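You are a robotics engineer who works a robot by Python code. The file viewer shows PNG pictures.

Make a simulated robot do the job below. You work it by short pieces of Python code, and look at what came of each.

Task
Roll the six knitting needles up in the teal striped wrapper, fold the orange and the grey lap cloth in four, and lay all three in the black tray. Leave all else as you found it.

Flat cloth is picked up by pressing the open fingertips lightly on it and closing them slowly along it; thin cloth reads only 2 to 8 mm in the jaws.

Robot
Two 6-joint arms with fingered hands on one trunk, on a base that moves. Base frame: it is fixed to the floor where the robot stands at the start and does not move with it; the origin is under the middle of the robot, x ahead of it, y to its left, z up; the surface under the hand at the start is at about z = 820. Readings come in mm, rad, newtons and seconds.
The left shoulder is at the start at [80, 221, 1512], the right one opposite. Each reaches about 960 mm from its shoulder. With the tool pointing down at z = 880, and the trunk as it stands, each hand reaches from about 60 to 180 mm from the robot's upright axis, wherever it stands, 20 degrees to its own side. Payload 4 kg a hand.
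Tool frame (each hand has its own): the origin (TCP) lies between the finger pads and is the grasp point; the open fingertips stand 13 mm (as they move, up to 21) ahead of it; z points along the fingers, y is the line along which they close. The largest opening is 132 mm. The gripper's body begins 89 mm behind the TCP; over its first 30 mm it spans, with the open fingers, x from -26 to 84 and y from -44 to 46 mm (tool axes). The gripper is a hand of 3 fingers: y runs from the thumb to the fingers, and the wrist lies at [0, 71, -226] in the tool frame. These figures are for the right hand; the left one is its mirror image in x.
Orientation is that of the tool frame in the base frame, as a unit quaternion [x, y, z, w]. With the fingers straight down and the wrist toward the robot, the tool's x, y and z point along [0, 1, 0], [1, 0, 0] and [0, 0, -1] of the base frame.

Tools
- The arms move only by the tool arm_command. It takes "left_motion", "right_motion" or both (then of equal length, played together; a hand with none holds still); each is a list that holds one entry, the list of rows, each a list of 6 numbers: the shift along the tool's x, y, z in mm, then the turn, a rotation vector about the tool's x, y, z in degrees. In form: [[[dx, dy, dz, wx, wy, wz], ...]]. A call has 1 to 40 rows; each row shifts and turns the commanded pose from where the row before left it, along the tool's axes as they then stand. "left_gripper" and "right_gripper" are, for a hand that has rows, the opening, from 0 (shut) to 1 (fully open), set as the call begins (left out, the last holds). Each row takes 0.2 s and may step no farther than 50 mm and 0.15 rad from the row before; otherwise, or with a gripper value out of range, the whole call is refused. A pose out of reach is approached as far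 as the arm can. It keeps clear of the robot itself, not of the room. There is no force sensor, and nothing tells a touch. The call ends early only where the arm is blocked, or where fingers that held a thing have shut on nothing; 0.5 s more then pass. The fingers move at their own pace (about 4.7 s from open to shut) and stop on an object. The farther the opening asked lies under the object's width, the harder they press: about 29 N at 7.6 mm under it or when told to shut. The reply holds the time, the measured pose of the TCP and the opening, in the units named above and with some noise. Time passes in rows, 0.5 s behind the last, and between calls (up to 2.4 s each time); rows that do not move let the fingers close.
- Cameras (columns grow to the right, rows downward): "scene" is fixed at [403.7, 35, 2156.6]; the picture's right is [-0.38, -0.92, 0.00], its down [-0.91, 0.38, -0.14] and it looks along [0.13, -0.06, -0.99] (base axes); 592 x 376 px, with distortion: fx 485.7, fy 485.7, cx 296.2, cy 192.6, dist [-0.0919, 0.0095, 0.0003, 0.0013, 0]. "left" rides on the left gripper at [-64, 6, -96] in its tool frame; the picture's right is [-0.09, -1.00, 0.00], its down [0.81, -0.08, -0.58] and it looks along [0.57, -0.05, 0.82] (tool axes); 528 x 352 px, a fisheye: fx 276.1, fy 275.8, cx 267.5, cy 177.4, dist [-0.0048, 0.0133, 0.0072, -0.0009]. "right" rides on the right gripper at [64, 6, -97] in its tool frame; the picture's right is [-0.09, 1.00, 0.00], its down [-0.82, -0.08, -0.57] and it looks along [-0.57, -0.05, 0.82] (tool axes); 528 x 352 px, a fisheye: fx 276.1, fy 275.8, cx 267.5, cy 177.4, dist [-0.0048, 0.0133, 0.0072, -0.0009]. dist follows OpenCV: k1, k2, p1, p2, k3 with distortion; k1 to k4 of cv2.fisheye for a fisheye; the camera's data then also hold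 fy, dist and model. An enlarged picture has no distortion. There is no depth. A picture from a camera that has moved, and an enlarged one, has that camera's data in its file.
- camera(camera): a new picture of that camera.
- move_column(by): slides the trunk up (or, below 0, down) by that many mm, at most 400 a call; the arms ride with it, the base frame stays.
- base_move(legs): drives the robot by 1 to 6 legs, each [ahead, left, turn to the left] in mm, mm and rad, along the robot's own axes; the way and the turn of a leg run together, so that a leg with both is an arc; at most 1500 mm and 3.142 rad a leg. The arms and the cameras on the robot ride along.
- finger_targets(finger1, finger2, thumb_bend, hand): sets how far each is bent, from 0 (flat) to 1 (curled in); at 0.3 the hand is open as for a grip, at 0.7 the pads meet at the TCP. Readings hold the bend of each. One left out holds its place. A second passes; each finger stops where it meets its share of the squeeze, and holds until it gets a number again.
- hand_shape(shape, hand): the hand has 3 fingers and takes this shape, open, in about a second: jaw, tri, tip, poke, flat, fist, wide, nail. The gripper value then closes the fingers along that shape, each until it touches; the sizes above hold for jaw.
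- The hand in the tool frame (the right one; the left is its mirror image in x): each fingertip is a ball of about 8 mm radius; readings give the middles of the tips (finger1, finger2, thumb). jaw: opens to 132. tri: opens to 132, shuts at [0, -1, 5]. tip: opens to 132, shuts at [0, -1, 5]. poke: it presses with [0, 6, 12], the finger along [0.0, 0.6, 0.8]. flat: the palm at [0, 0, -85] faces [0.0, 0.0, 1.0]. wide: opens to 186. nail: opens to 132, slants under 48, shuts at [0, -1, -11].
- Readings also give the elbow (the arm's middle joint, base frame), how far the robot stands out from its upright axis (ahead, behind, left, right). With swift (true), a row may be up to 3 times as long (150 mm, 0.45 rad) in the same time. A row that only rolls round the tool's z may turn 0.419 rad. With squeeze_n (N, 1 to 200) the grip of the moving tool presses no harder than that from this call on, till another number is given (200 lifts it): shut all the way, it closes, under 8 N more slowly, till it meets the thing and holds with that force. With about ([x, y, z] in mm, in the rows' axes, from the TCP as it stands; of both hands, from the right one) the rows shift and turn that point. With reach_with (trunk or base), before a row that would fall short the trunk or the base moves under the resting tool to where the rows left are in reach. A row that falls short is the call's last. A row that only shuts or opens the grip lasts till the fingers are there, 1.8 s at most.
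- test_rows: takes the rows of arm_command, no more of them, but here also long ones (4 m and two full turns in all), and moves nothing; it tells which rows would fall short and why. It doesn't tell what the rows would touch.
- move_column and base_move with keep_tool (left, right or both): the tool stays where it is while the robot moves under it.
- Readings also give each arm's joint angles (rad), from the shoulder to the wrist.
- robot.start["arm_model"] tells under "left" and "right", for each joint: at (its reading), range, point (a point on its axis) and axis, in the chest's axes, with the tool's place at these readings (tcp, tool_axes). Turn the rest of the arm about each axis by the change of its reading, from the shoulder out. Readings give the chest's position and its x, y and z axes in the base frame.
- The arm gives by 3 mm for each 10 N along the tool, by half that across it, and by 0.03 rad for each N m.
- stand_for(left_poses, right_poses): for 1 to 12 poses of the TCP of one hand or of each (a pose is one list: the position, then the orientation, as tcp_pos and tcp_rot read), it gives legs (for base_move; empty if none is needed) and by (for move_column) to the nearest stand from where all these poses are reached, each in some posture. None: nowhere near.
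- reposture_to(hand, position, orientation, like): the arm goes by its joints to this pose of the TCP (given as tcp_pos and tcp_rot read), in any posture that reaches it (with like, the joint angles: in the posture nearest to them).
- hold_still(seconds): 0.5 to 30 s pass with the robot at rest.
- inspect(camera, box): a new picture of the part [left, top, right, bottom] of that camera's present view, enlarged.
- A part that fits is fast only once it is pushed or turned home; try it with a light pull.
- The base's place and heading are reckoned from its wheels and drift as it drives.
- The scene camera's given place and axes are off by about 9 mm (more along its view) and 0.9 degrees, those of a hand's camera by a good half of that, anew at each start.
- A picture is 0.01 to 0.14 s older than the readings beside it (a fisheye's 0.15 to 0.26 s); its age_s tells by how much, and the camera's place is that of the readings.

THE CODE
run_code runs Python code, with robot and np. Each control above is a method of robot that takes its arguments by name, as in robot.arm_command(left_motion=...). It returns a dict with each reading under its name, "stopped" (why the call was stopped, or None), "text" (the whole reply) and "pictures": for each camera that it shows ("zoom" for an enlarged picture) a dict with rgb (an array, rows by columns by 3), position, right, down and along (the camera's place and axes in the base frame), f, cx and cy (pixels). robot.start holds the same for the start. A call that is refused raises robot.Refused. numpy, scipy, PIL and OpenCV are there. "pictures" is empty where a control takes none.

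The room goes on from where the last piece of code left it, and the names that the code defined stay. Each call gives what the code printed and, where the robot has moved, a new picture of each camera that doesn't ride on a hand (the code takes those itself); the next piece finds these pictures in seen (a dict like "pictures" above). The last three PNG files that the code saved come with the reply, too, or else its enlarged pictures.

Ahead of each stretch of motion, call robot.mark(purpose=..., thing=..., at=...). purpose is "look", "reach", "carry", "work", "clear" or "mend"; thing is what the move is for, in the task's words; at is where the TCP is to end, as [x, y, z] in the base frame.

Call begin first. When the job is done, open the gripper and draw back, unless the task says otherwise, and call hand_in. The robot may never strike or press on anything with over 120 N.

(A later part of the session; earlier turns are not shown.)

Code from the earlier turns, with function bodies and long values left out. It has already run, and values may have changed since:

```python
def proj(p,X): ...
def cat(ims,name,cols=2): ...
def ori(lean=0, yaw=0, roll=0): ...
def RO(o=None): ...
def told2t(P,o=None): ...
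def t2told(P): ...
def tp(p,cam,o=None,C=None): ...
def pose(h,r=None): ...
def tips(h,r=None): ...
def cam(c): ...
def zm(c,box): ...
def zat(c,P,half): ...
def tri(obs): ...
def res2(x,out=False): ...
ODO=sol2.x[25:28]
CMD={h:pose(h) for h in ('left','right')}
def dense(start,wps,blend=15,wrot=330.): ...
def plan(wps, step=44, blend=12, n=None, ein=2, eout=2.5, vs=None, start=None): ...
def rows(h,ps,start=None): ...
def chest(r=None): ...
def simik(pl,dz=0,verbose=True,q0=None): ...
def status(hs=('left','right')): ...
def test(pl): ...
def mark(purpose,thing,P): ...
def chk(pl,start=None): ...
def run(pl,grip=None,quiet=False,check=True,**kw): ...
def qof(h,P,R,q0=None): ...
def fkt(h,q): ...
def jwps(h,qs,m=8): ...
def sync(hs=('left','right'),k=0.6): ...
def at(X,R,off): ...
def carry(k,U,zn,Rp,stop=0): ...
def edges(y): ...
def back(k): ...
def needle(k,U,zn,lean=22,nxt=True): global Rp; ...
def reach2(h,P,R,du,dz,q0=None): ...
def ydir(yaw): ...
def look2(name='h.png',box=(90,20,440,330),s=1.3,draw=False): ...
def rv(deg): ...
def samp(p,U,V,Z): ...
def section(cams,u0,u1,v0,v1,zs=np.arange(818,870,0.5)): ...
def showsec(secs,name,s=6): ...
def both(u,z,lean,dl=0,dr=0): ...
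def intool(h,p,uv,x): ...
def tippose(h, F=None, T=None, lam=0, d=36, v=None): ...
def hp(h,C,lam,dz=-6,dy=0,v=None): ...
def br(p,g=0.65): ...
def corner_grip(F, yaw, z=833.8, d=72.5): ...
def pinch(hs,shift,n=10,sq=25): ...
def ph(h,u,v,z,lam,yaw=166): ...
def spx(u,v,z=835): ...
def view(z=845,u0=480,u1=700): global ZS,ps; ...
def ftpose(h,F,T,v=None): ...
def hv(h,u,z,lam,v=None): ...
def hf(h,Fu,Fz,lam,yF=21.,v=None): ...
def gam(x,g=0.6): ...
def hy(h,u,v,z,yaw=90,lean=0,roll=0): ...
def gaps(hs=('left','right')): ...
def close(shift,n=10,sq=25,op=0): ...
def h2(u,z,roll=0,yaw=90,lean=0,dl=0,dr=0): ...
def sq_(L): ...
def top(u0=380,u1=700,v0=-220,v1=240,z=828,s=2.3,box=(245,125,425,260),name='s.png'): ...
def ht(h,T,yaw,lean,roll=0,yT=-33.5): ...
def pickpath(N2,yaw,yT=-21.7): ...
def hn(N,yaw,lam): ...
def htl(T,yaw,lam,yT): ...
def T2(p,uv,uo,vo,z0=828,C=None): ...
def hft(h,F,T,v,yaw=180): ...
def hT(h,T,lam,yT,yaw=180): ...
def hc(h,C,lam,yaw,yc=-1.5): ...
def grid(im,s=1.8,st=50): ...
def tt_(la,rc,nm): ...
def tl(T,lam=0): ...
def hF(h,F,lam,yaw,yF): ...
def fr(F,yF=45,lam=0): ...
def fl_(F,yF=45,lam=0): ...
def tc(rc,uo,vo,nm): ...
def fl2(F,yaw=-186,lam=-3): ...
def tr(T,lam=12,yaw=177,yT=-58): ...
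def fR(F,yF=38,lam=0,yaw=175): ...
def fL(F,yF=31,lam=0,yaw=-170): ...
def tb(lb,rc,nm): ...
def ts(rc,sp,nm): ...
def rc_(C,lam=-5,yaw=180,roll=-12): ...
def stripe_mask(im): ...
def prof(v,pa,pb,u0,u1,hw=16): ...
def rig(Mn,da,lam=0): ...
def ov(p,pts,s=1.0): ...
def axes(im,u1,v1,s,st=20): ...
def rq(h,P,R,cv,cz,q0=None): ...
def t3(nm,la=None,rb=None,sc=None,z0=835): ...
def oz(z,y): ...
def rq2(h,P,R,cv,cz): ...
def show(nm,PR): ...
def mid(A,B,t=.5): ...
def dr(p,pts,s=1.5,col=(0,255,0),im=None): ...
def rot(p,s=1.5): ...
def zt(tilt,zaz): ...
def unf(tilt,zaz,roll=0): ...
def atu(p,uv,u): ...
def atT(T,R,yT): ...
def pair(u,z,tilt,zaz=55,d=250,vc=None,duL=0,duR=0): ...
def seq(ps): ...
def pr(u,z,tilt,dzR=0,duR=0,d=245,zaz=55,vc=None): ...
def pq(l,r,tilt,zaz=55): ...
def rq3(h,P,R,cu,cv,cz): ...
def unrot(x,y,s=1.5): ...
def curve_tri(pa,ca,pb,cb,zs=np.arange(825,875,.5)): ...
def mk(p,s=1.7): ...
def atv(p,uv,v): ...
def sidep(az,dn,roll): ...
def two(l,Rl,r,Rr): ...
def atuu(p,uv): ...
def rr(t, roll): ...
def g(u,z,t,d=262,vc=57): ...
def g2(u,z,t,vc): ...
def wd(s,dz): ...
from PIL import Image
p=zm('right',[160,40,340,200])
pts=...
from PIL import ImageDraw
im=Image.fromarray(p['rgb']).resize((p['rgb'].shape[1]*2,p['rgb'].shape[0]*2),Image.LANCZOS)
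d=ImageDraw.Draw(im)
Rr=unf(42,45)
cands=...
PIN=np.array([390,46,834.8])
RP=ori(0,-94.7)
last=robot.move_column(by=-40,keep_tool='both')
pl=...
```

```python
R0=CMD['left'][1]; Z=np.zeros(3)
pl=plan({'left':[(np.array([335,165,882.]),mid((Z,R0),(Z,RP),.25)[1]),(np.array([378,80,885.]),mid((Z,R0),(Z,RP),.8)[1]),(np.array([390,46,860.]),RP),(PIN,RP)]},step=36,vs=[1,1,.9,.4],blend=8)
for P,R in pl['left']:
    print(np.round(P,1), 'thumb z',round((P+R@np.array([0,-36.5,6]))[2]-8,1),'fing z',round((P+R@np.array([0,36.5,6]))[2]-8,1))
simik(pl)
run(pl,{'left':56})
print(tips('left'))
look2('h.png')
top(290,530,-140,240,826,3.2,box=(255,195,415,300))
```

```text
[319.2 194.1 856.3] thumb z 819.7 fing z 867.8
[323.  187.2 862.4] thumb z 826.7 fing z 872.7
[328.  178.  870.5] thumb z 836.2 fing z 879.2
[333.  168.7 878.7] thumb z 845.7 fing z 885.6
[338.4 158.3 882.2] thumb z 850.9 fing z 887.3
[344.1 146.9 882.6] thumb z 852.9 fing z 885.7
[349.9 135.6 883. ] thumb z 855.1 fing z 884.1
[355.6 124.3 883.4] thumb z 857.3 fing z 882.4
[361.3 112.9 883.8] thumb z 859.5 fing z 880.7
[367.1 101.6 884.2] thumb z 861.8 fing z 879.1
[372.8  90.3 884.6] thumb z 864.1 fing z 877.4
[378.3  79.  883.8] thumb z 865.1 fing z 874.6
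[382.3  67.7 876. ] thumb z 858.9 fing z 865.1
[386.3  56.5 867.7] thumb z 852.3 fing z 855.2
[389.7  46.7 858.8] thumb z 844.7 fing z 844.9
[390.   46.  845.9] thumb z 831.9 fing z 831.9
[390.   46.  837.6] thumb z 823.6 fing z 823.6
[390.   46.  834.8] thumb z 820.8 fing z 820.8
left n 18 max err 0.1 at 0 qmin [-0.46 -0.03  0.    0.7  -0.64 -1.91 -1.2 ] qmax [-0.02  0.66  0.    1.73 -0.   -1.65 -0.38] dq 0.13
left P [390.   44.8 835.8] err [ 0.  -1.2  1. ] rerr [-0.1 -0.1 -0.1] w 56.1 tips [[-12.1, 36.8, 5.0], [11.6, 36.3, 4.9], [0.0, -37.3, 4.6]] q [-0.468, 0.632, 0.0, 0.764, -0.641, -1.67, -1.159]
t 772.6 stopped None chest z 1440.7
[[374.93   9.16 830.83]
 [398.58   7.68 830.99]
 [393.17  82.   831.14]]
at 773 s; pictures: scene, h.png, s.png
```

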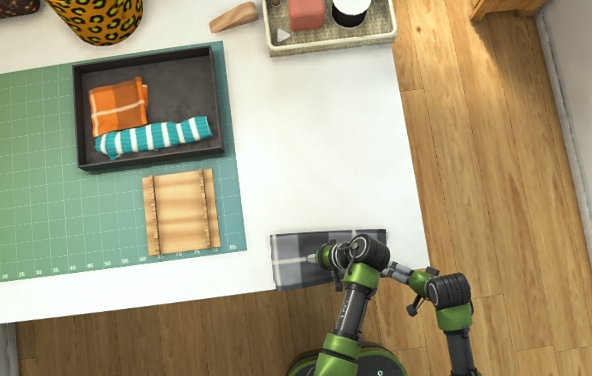

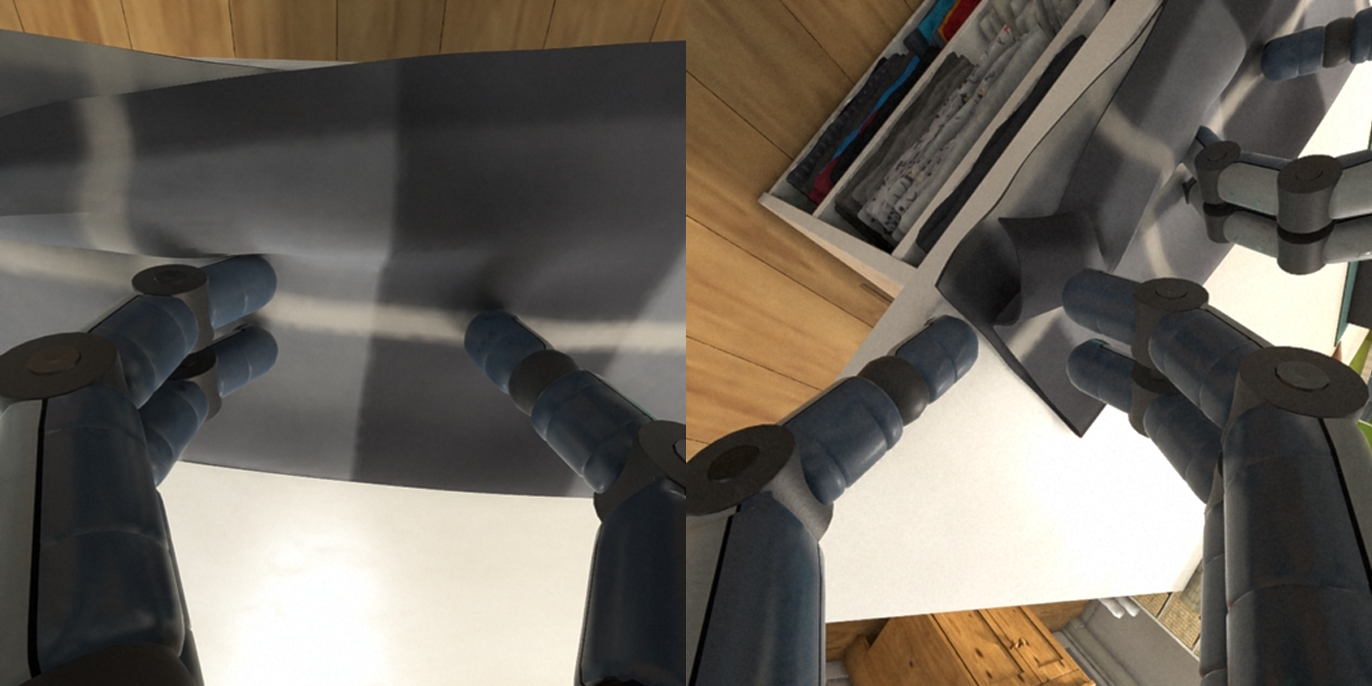

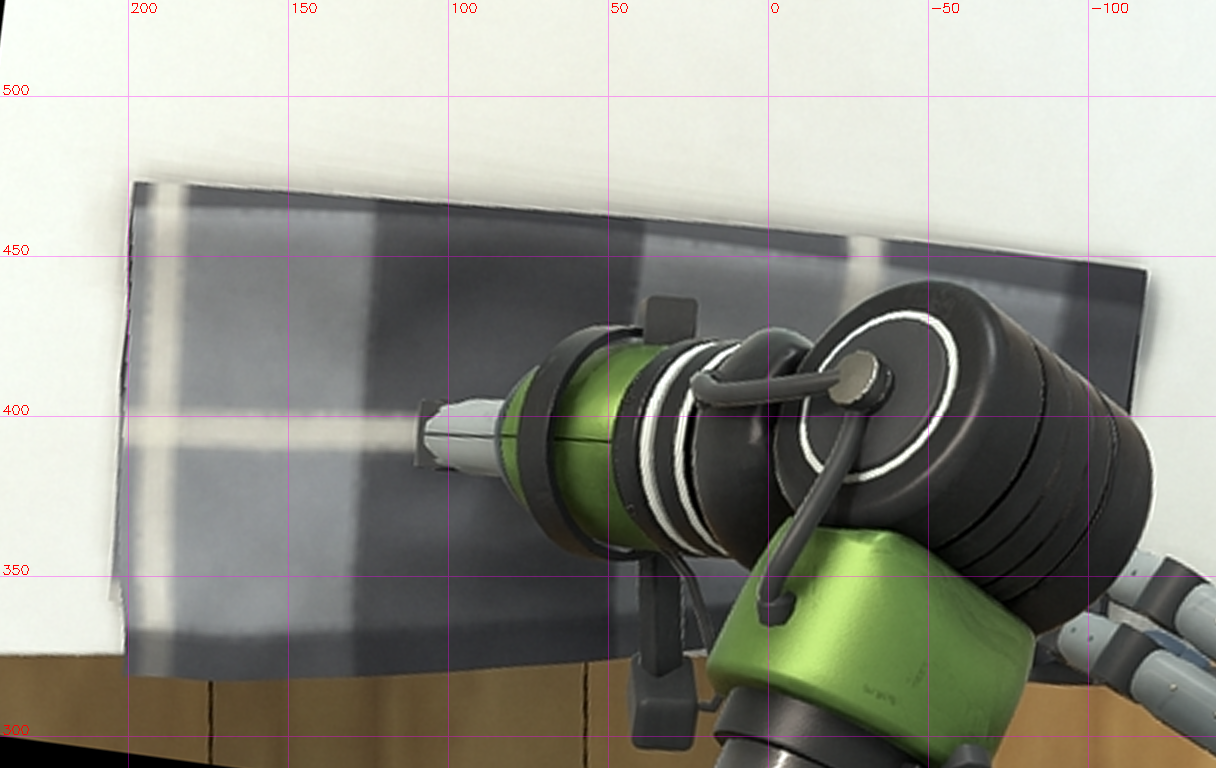

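```python
Rr=unf(42,45); yT=-20.8
W=[atT((321,-103,833),unf(42,48),yT),atT((331,-90,832),Rr,yT),atT((337,-84,832),Rr,yT)]
mark('mend','grey lap cloth',W[-1][0])
pl=plan({'right':W},step=9,blend=4)
print(len(pl['right'])); simik(pl)
run(pl)
print(tips('right'))
p=zm('right',[150,50,350,230]); q=zm('left',[0,20,260,230])
cat([np.array(Image.fromarray(p['rgb']).resize((900,900),Image.LANCZOS)),np.array(Image.fromarray(q['rgb']).resize((900,900),Image.LANCZOS))],'h.png')
```

```text
10
right n 10 max err 0.1 at 6 qmin [-0.14  0.07  0.    1.55  0.02 -1.66 -0.91] qmax [-0.04  0.1   0.    1.6   0.03 -1.63 -0.64] dq 0.04
right P [346.2 -75.9 848.9] err [ 0.2 -0.9  0. ] rerr [-0.1  0.2  0. ] w 25.8 tips [[11.3, 20.3, 4.9], [-11.9, 19.5, 5.0], [0.0, -20.8, 4.1]] q [-0.141, 0.094, 0.0, 1.571, 0.019, -1.639, -0.646]
t 775.1 stopped None chest z 1440.7
[[351.22 -54.86 858.79]
 [367.25 -71.63 858.17]
 [337.17 -84.88 831.98]]
at 775 s; pictures: scene, h.png
```

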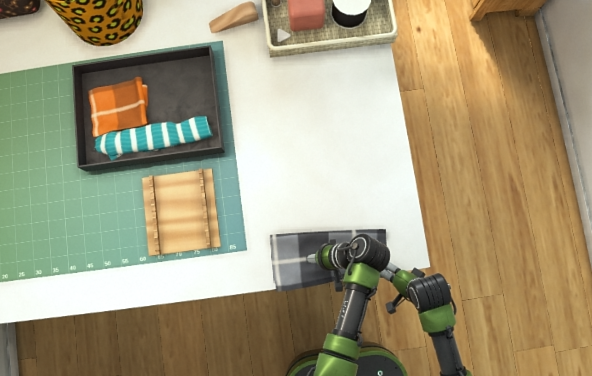

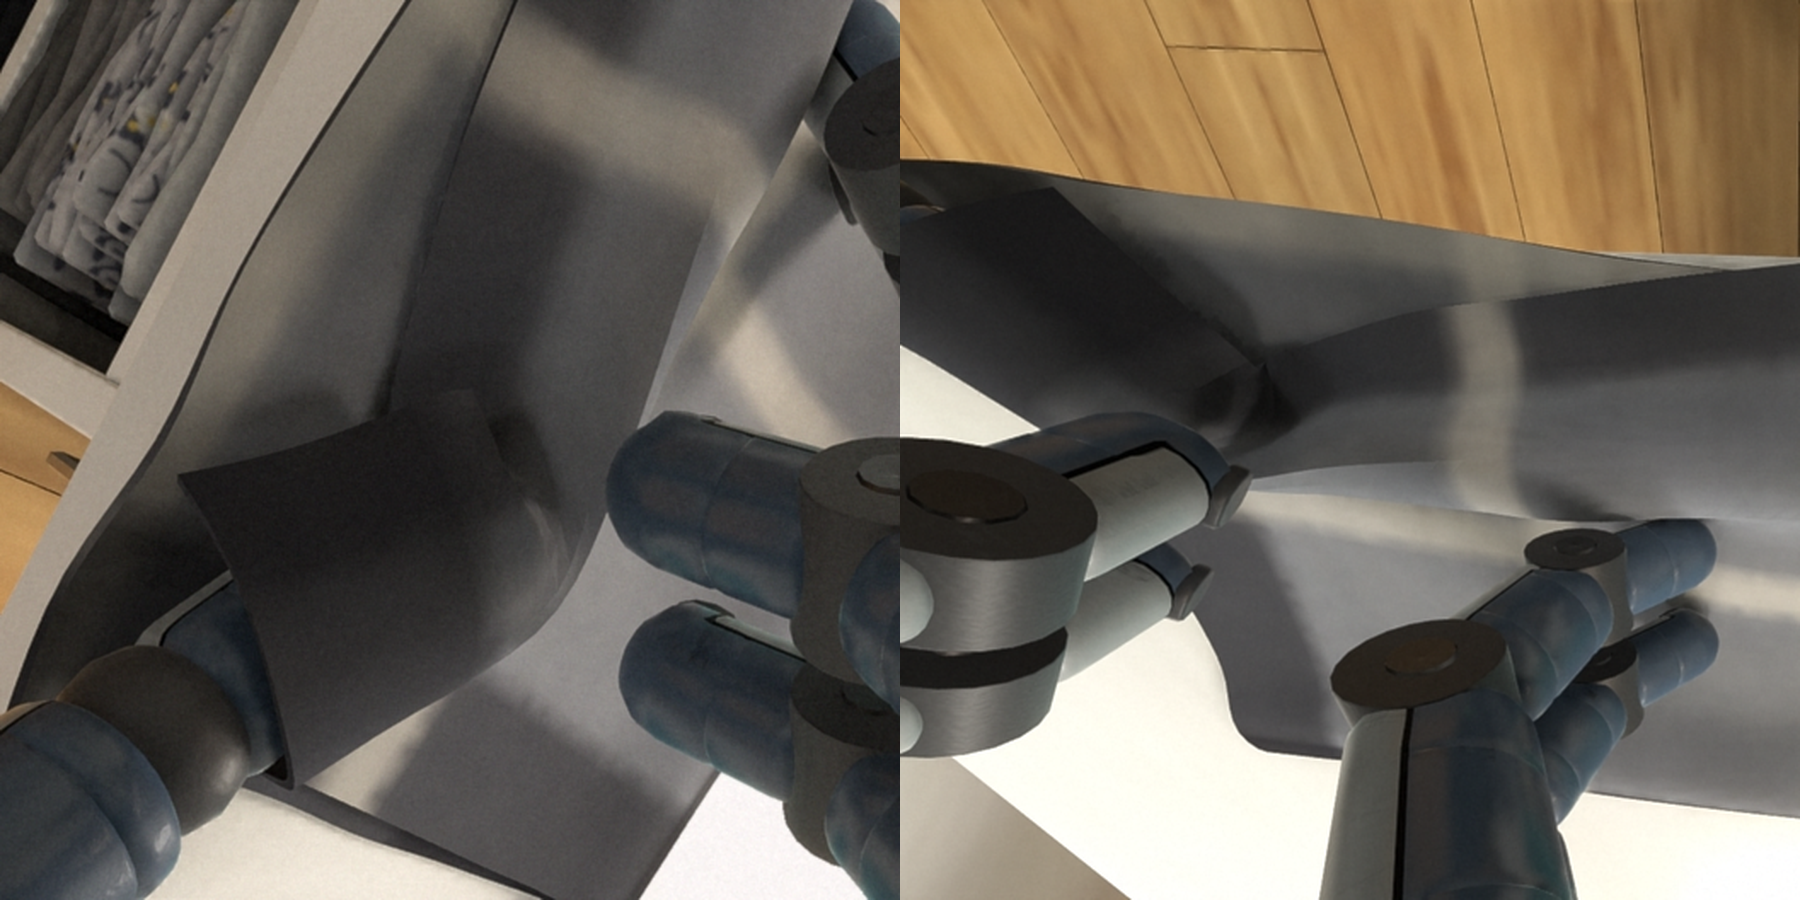

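```python
P0,R0=CMD['right']
back=-np.array([np.cos(np.radians(45)),np.sin(np.radians(45)),0])
pl={'right':[(P0+back*3*k/5,R0) for k in range(1,6)]}
run(pl,{'right':0},squeeze_n=18)
print(gaps(['right'])); print(tips('right'))
p=zm('right',[150,50,350,230]); q=zm('left',[0,20,260,230])
cat([np.array(Image.fromarray(p['rgb']).resize((900,900),Image.LANCZOS)),np.array(Image.fromarray(q['rgb']).resize((900,900),Image.LANCZOS))],'h.png')
```

```text
right P [345.  -77.  849.1] err [1.1 0.1 0.2] rerr [-0.1  0.2  0. ] w 0.0 tips [[12.0, 3.7, 6.0], [-11.6, 3.8, 5.9], [1.0, -5.6, 4.5]] q [-0.138, 0.091, 0.0, 1.576, 0.019, -1.641, -0.648]
t 778.1 stopped None chest z 1440.7
{'right': (np.float64(9.3), np.float64(9.4))}
[[341.26 -63.77 847.1 ]
 [357.96 -80.45 847.23]
 [343.43 -77.15 842.01]]
at 779 s; pictures: scene, h.png
```

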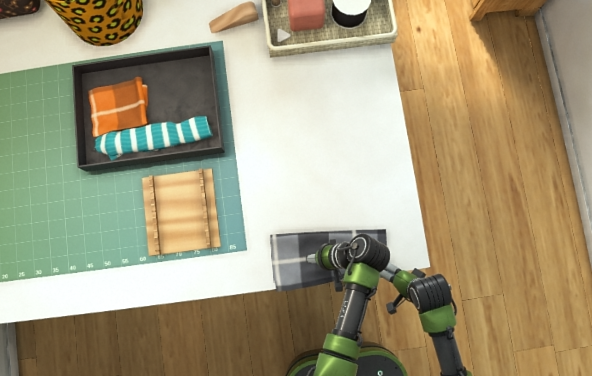

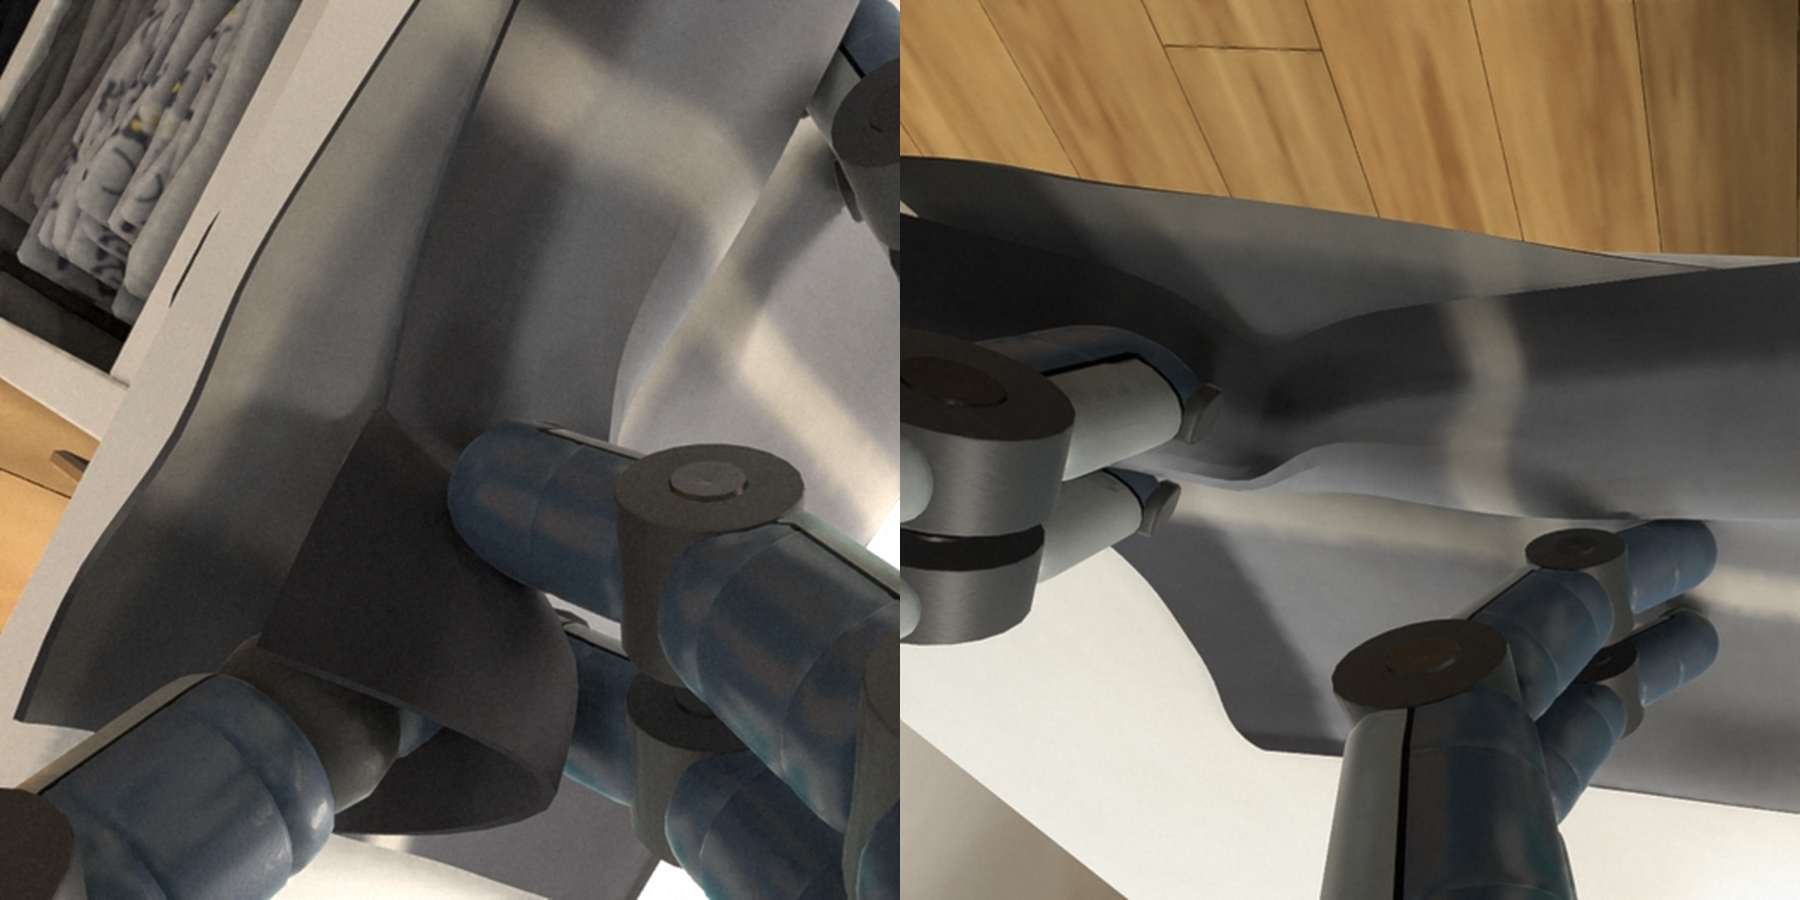

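```python
W=[(np.array([331,-83,848.]),unf(42,66)),(np.array([319,-84,846.]),unf(42,84))]
mark('mend','grey lap cloth',W[-1][0])
pl=plan({'right':W},step=14,blend=4)
print(len(pl['right'])); simik(pl)
run(pl)
print(gaps(['right'])); print(tips('right'))
p=zm('right',[130,20,400,290]); q=zm('left',[0,20,260,230])
cat([np.array(Image.fromarray(p['rgb']).resize((900,900),Image.LANCZOS)),np.array(Image.fromarray(q['rgb']).resize((900,900),Image.LANCZOS))],'h.png')
top(270,510,-160,240,826,3.0,box=(255,195,415,300))
```

```text
19
right n 19 max err 0.1 at 2 qmin [-0.14  0.1   0.    1.44  0.02 -1.63 -1.42] qmax [-0.05  0.18  0.    1.56  0.03 -1.62 -0.66] dq 0.05
right P [320.1 -84.7 845.6] err [ 1.1 -0.7 -0.4] rerr [ 0.1  0.  -0.1] w 0.0 tips [[11.8, 2.5, 6.5], [-11.6, 3.8, 5.9], [0.1, -5.5, 4.1]] q [-0.047, 0.173, 0.0, 1.461, 0.037, -1.627, -1.415]
t 783.2 stopped None chest z 1440.6
{'right': (np.float64(8.0), np.float64(9.3))}
[[309.04 -77.21 842.46]
 [332.37 -79.16 843.77]
 [319.87 -85.96 838.87]]
at 783 s; pictures: scene, h.png, s.png
```

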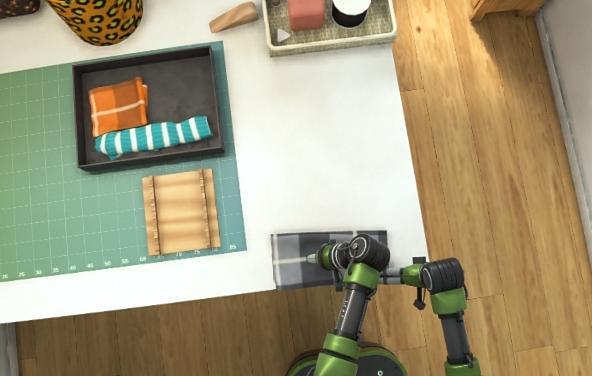

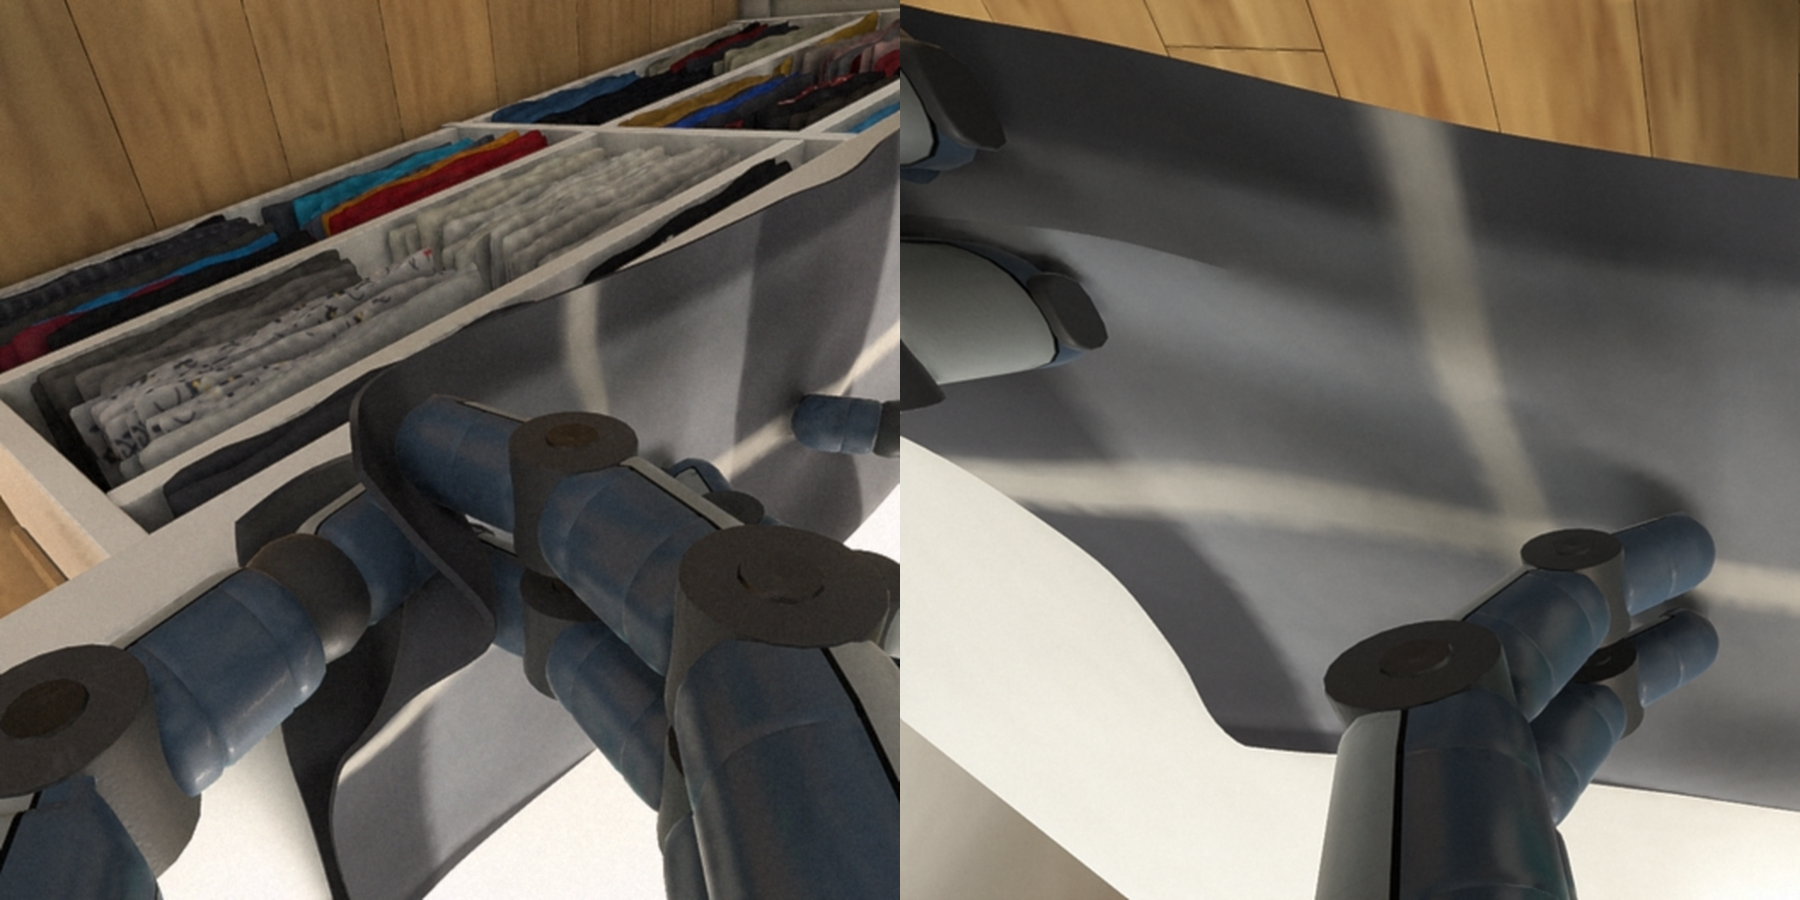

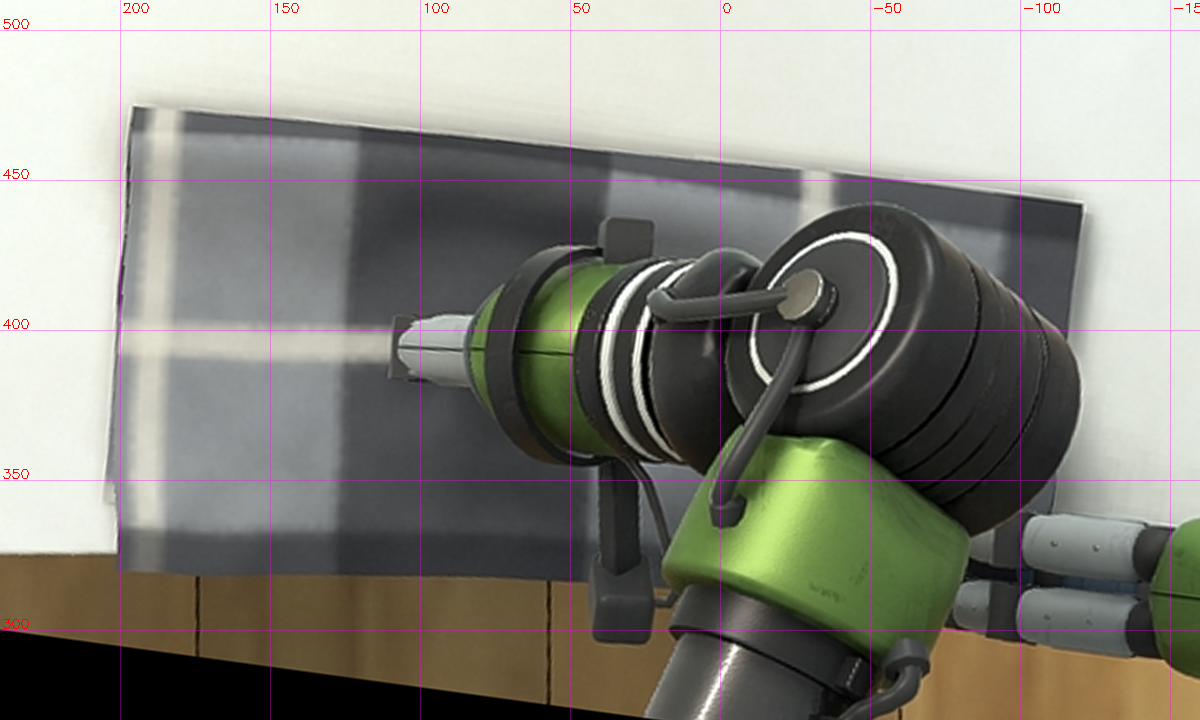

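```python
P0,R0=CMD['right']
b=-np.array([np.cos(np.radians(84)),np.sin(np.radians(84)),0])
P1=P0+np.array([0,0,3.5])+b*2
P2=P1+b*45+np.array([-3,0,0])
mark('clear','grey lap cloth',P2)
ps=[(P0+(P1-P0)*k/4,R0) for k in range(1,5)]
pl=plan({'right':[(P2,R0)]},step=9,start={'right':(P1,R0)})
run({'right':ps+pl['right']},{'right':22})
print(tips('right'))
p=zm('right',[130,20,400,290]); q=zm('left',[0,20,260,230])
cat([np.array(Image.fromarray(p['rgb']).resize((900,900),Image.LANCZOS)),np.array(Image.fromarray(q['rgb']).resize((900,900),Image.LANCZOS))],'h.png')
top(270,510,-160,240,826,3.0,box=(255,195,415,300))
```

```text
right P [ 312.2 -132.4  849.4] err [ 1.2 -1.6 -0.1] rerr [ 0.2 -0.  -0. ] w 22.8 tips [[12.4, 19.2, 5.4], [-11.5, 18.3, 4.9], [0.3, -19.9, 3.5]] q [0.061, 0.152, 0.0, 1.499, 0.038, -1.648, -1.524]
t 786.1 stopped None chest z 1440.6
[[ 301.79 -113.31  858.28]
 [ 325.45 -116.82  858.05]
 [ 310.64 -144.67  833.45]]
at 786 s; pictures: scene, h.png, s.png
```

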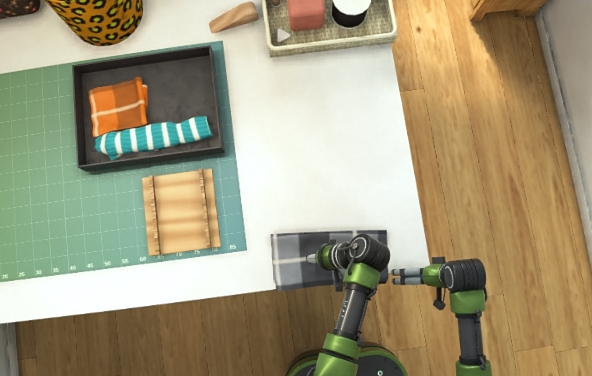

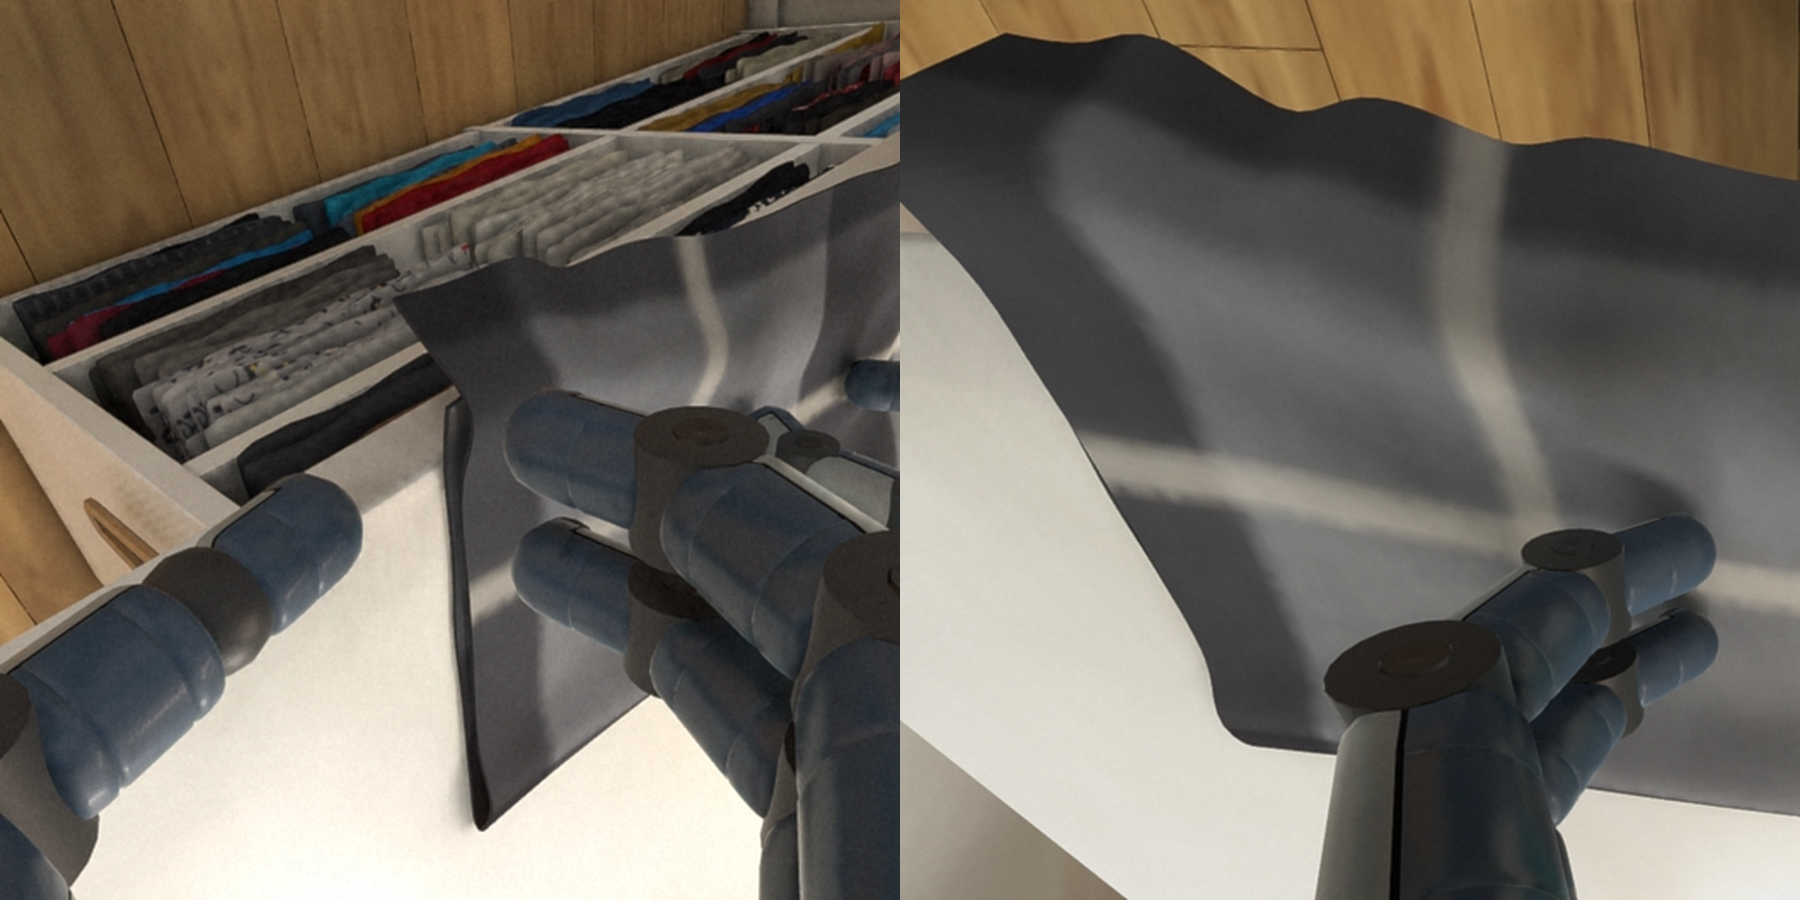

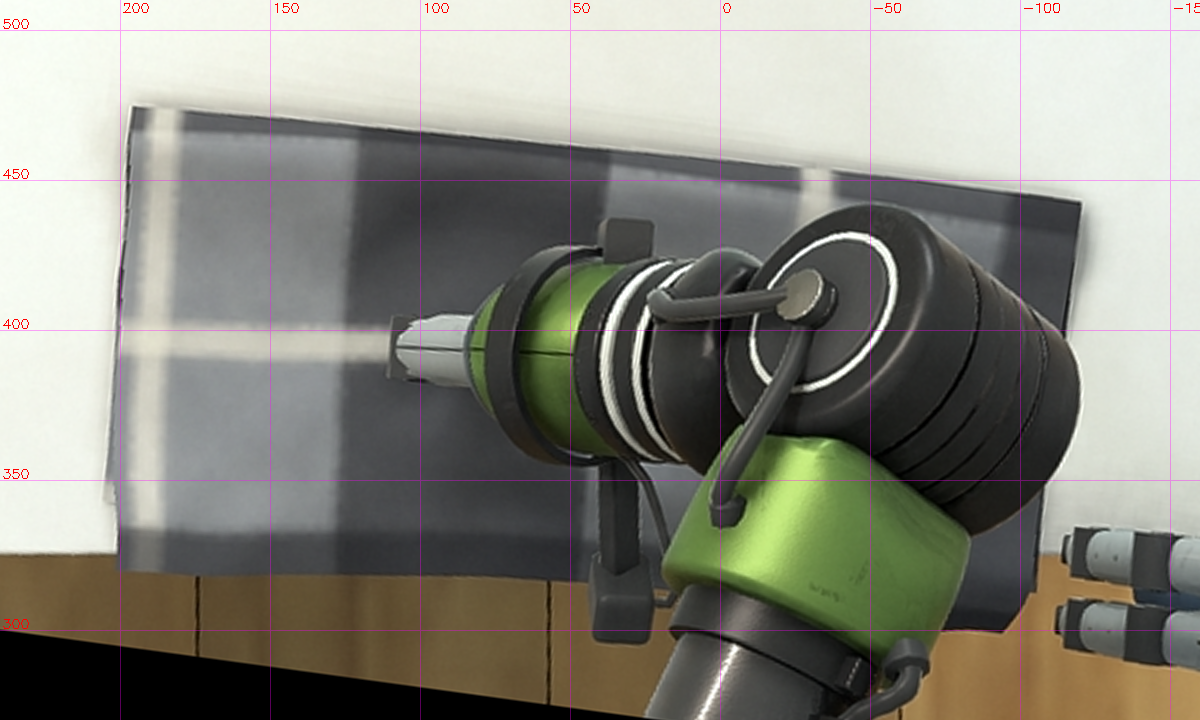

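```python
mark('work','grey lap cloth',PIN)
pr=plan({'right':[(np.array([305,-160,890.]),unf(46,76)),(np.array([300,-175,1000.]),unf(66,45))]},step=40)
n=max(len(pr['right']),11); print(n)
pl={'left':[CMD['left']]*n,'right':pr['right']+[pr['right'][-1]]*(n-len(pr['right']))}
simik(pl)
run(pl,{'left':0,'right':25},squeeze_n=20)
print(gaps(['left'])); print(tips('left'))
q=cam('left'); p=zat('right',np.array([390,45,830.]),90)
cat([np.array(Image.fromarray(q['rgb']).resize((1050,700),Image.LANCZOS)),np.array(Image.fromarray(p['rgb']).resize((700,700),Image.LANCZOS))],'h.png')
Image.open('h.png').crop((0,0,1750,700)).save('h.png')
top(270,510,-160,240,826,3.0,box=(255,195,415,300))
```

```text
11
left n 11 max err 0.0 at 0 qmin [-0.46  0.66  0.    0.71 -0.64 -1.65 -1.15] qmax [-0.46  0.66  0.    0.71 -0.64 -1.65 -1.15] dq 0.0
right n 11 max err 0.1 at 0 qmin [ 0.07 -0.11  0.    1.52  0.05 -1.76 -1.51] qmax [ 0.3   0.15  0.    2.06  0.4  -1.66 -0.98] dq 0.1
left P [390.2  44.4 836.3] err [ 0.2 -1.6  1.5] rerr [-0.2 -0.1 -0.1] w 3.6 tips [[-12.7, 2.4, 5.4], [11.8, 11.5, 4.9], [-0.3, -11.2, 4.1]] q [-0.468, 0.634, 0.0, 0.763, -0.641, -1.67, -1.157]
right P [ 300.9 -176.4  999.8] err [ 0.9 -1.4 -0.2] rerr [-0.2 -0.  -0.2] w 24.9 tips [[11.9, 19.8, 5.3], [-12.1, 19.9, 4.8], [-0.1, -22.0, 4.0]] q [0.302, -0.115, 0.0, 2.072, 0.4, -1.717, -0.979]
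t 788.8 stopped None chest z 1440.6
{'left': (np.float64(13.6), np.float64(22.7))}
[[377.31  43.1  830.87]
 [400.96  31.99 831.47]
 [390.8   55.62 832.16]]
at 789 s; pictures: scene, h.png, s.png
```

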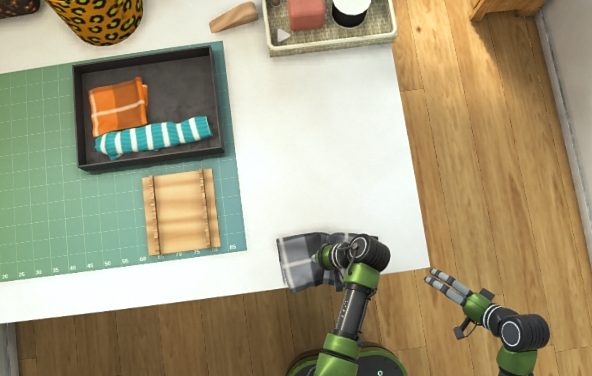

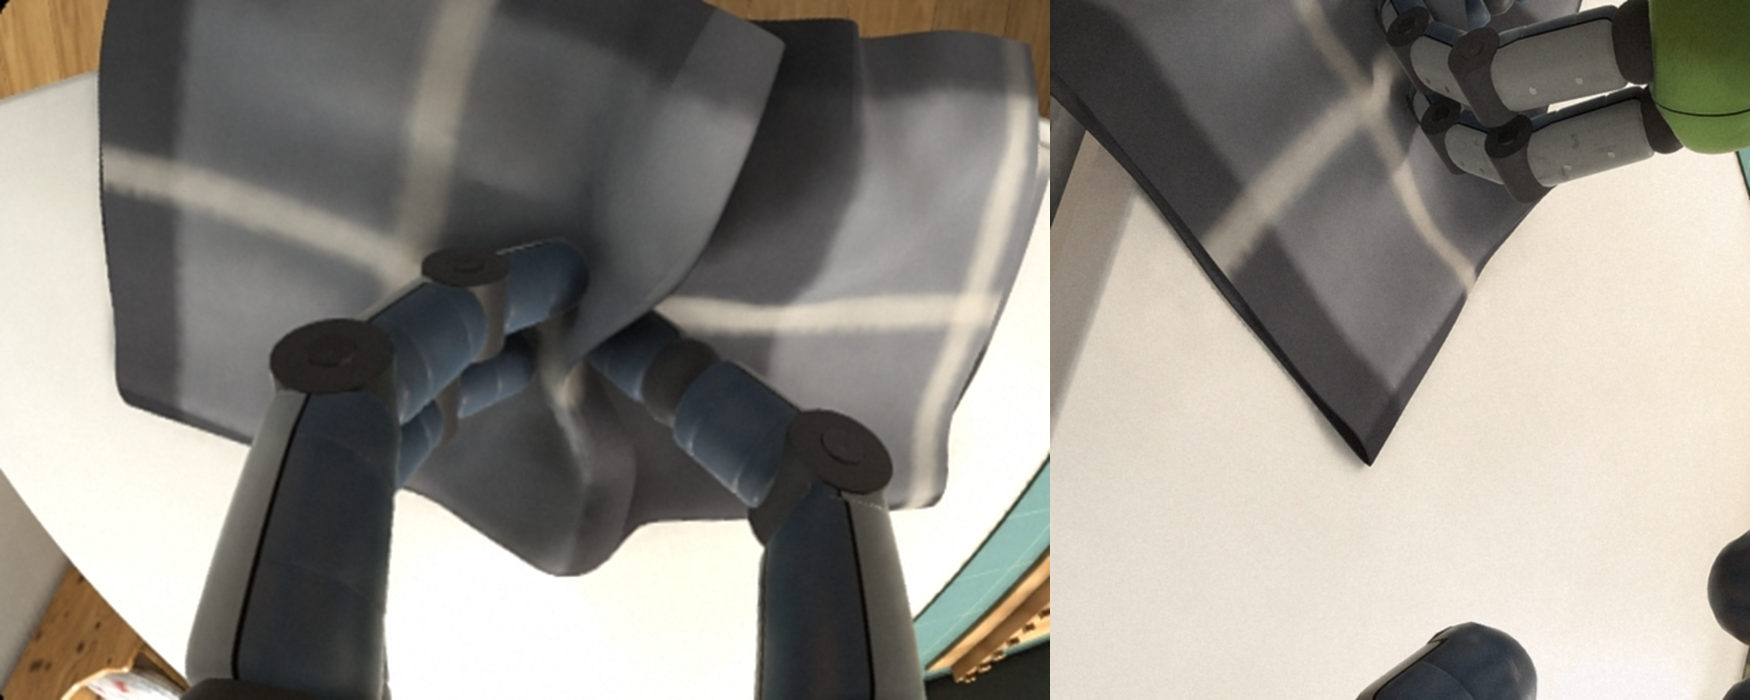

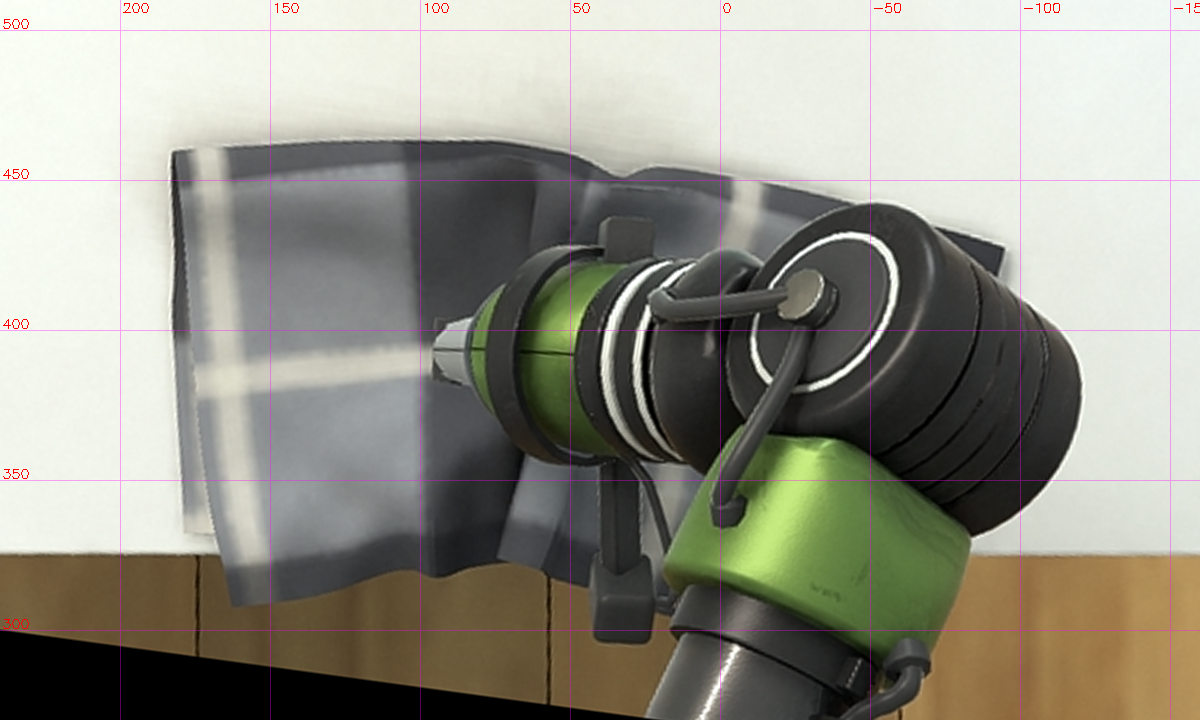

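```python
q=zm('left',[180,60,420,300]); p=cam('right')
cat([np.array(Image.fromarray(q['rgb']).resize((900,900),Image.LANCZOS)),np.array(Image.fromarray(p['rgb']).resize((900,600),Image.LANCZOS))],'h.png')
print(last['text'][-600:])
```

```text
_bend: [0.62, 0.63, 0.62]
right_fingertips: [[11.9, 19.8, 5.3], [-12.1, 19.9, 4.8], [-0.1, -22.0, 4.0]]
right_joint angles: [0.302, -0.115, 0.0, 2.072, 0.4, -1.717, -0.979]
right_elbow: [-195.0, -160.0, 1064.0]
left joints allow a turn about the tool's z of: [1.745, -0.524]
right joints allow a turn about the tool's z of: [0.698, -1.745]
trunk travel left (down, up): [-693.0, 147.0]
robot x, y, heading: [-208.4, 73.9, -0.275]
stands out: [660.0, 290.0, 320.0, 380.0]
chest position: [-205.2, 69.3, 1440.6]
chest axes: [[0.9622, -0.2724, -0.0021], [0.2724, 0.9622, 0.0009], [0.0018, -0.0014, 1.0]]
at 789 s; pictures: h.png
```

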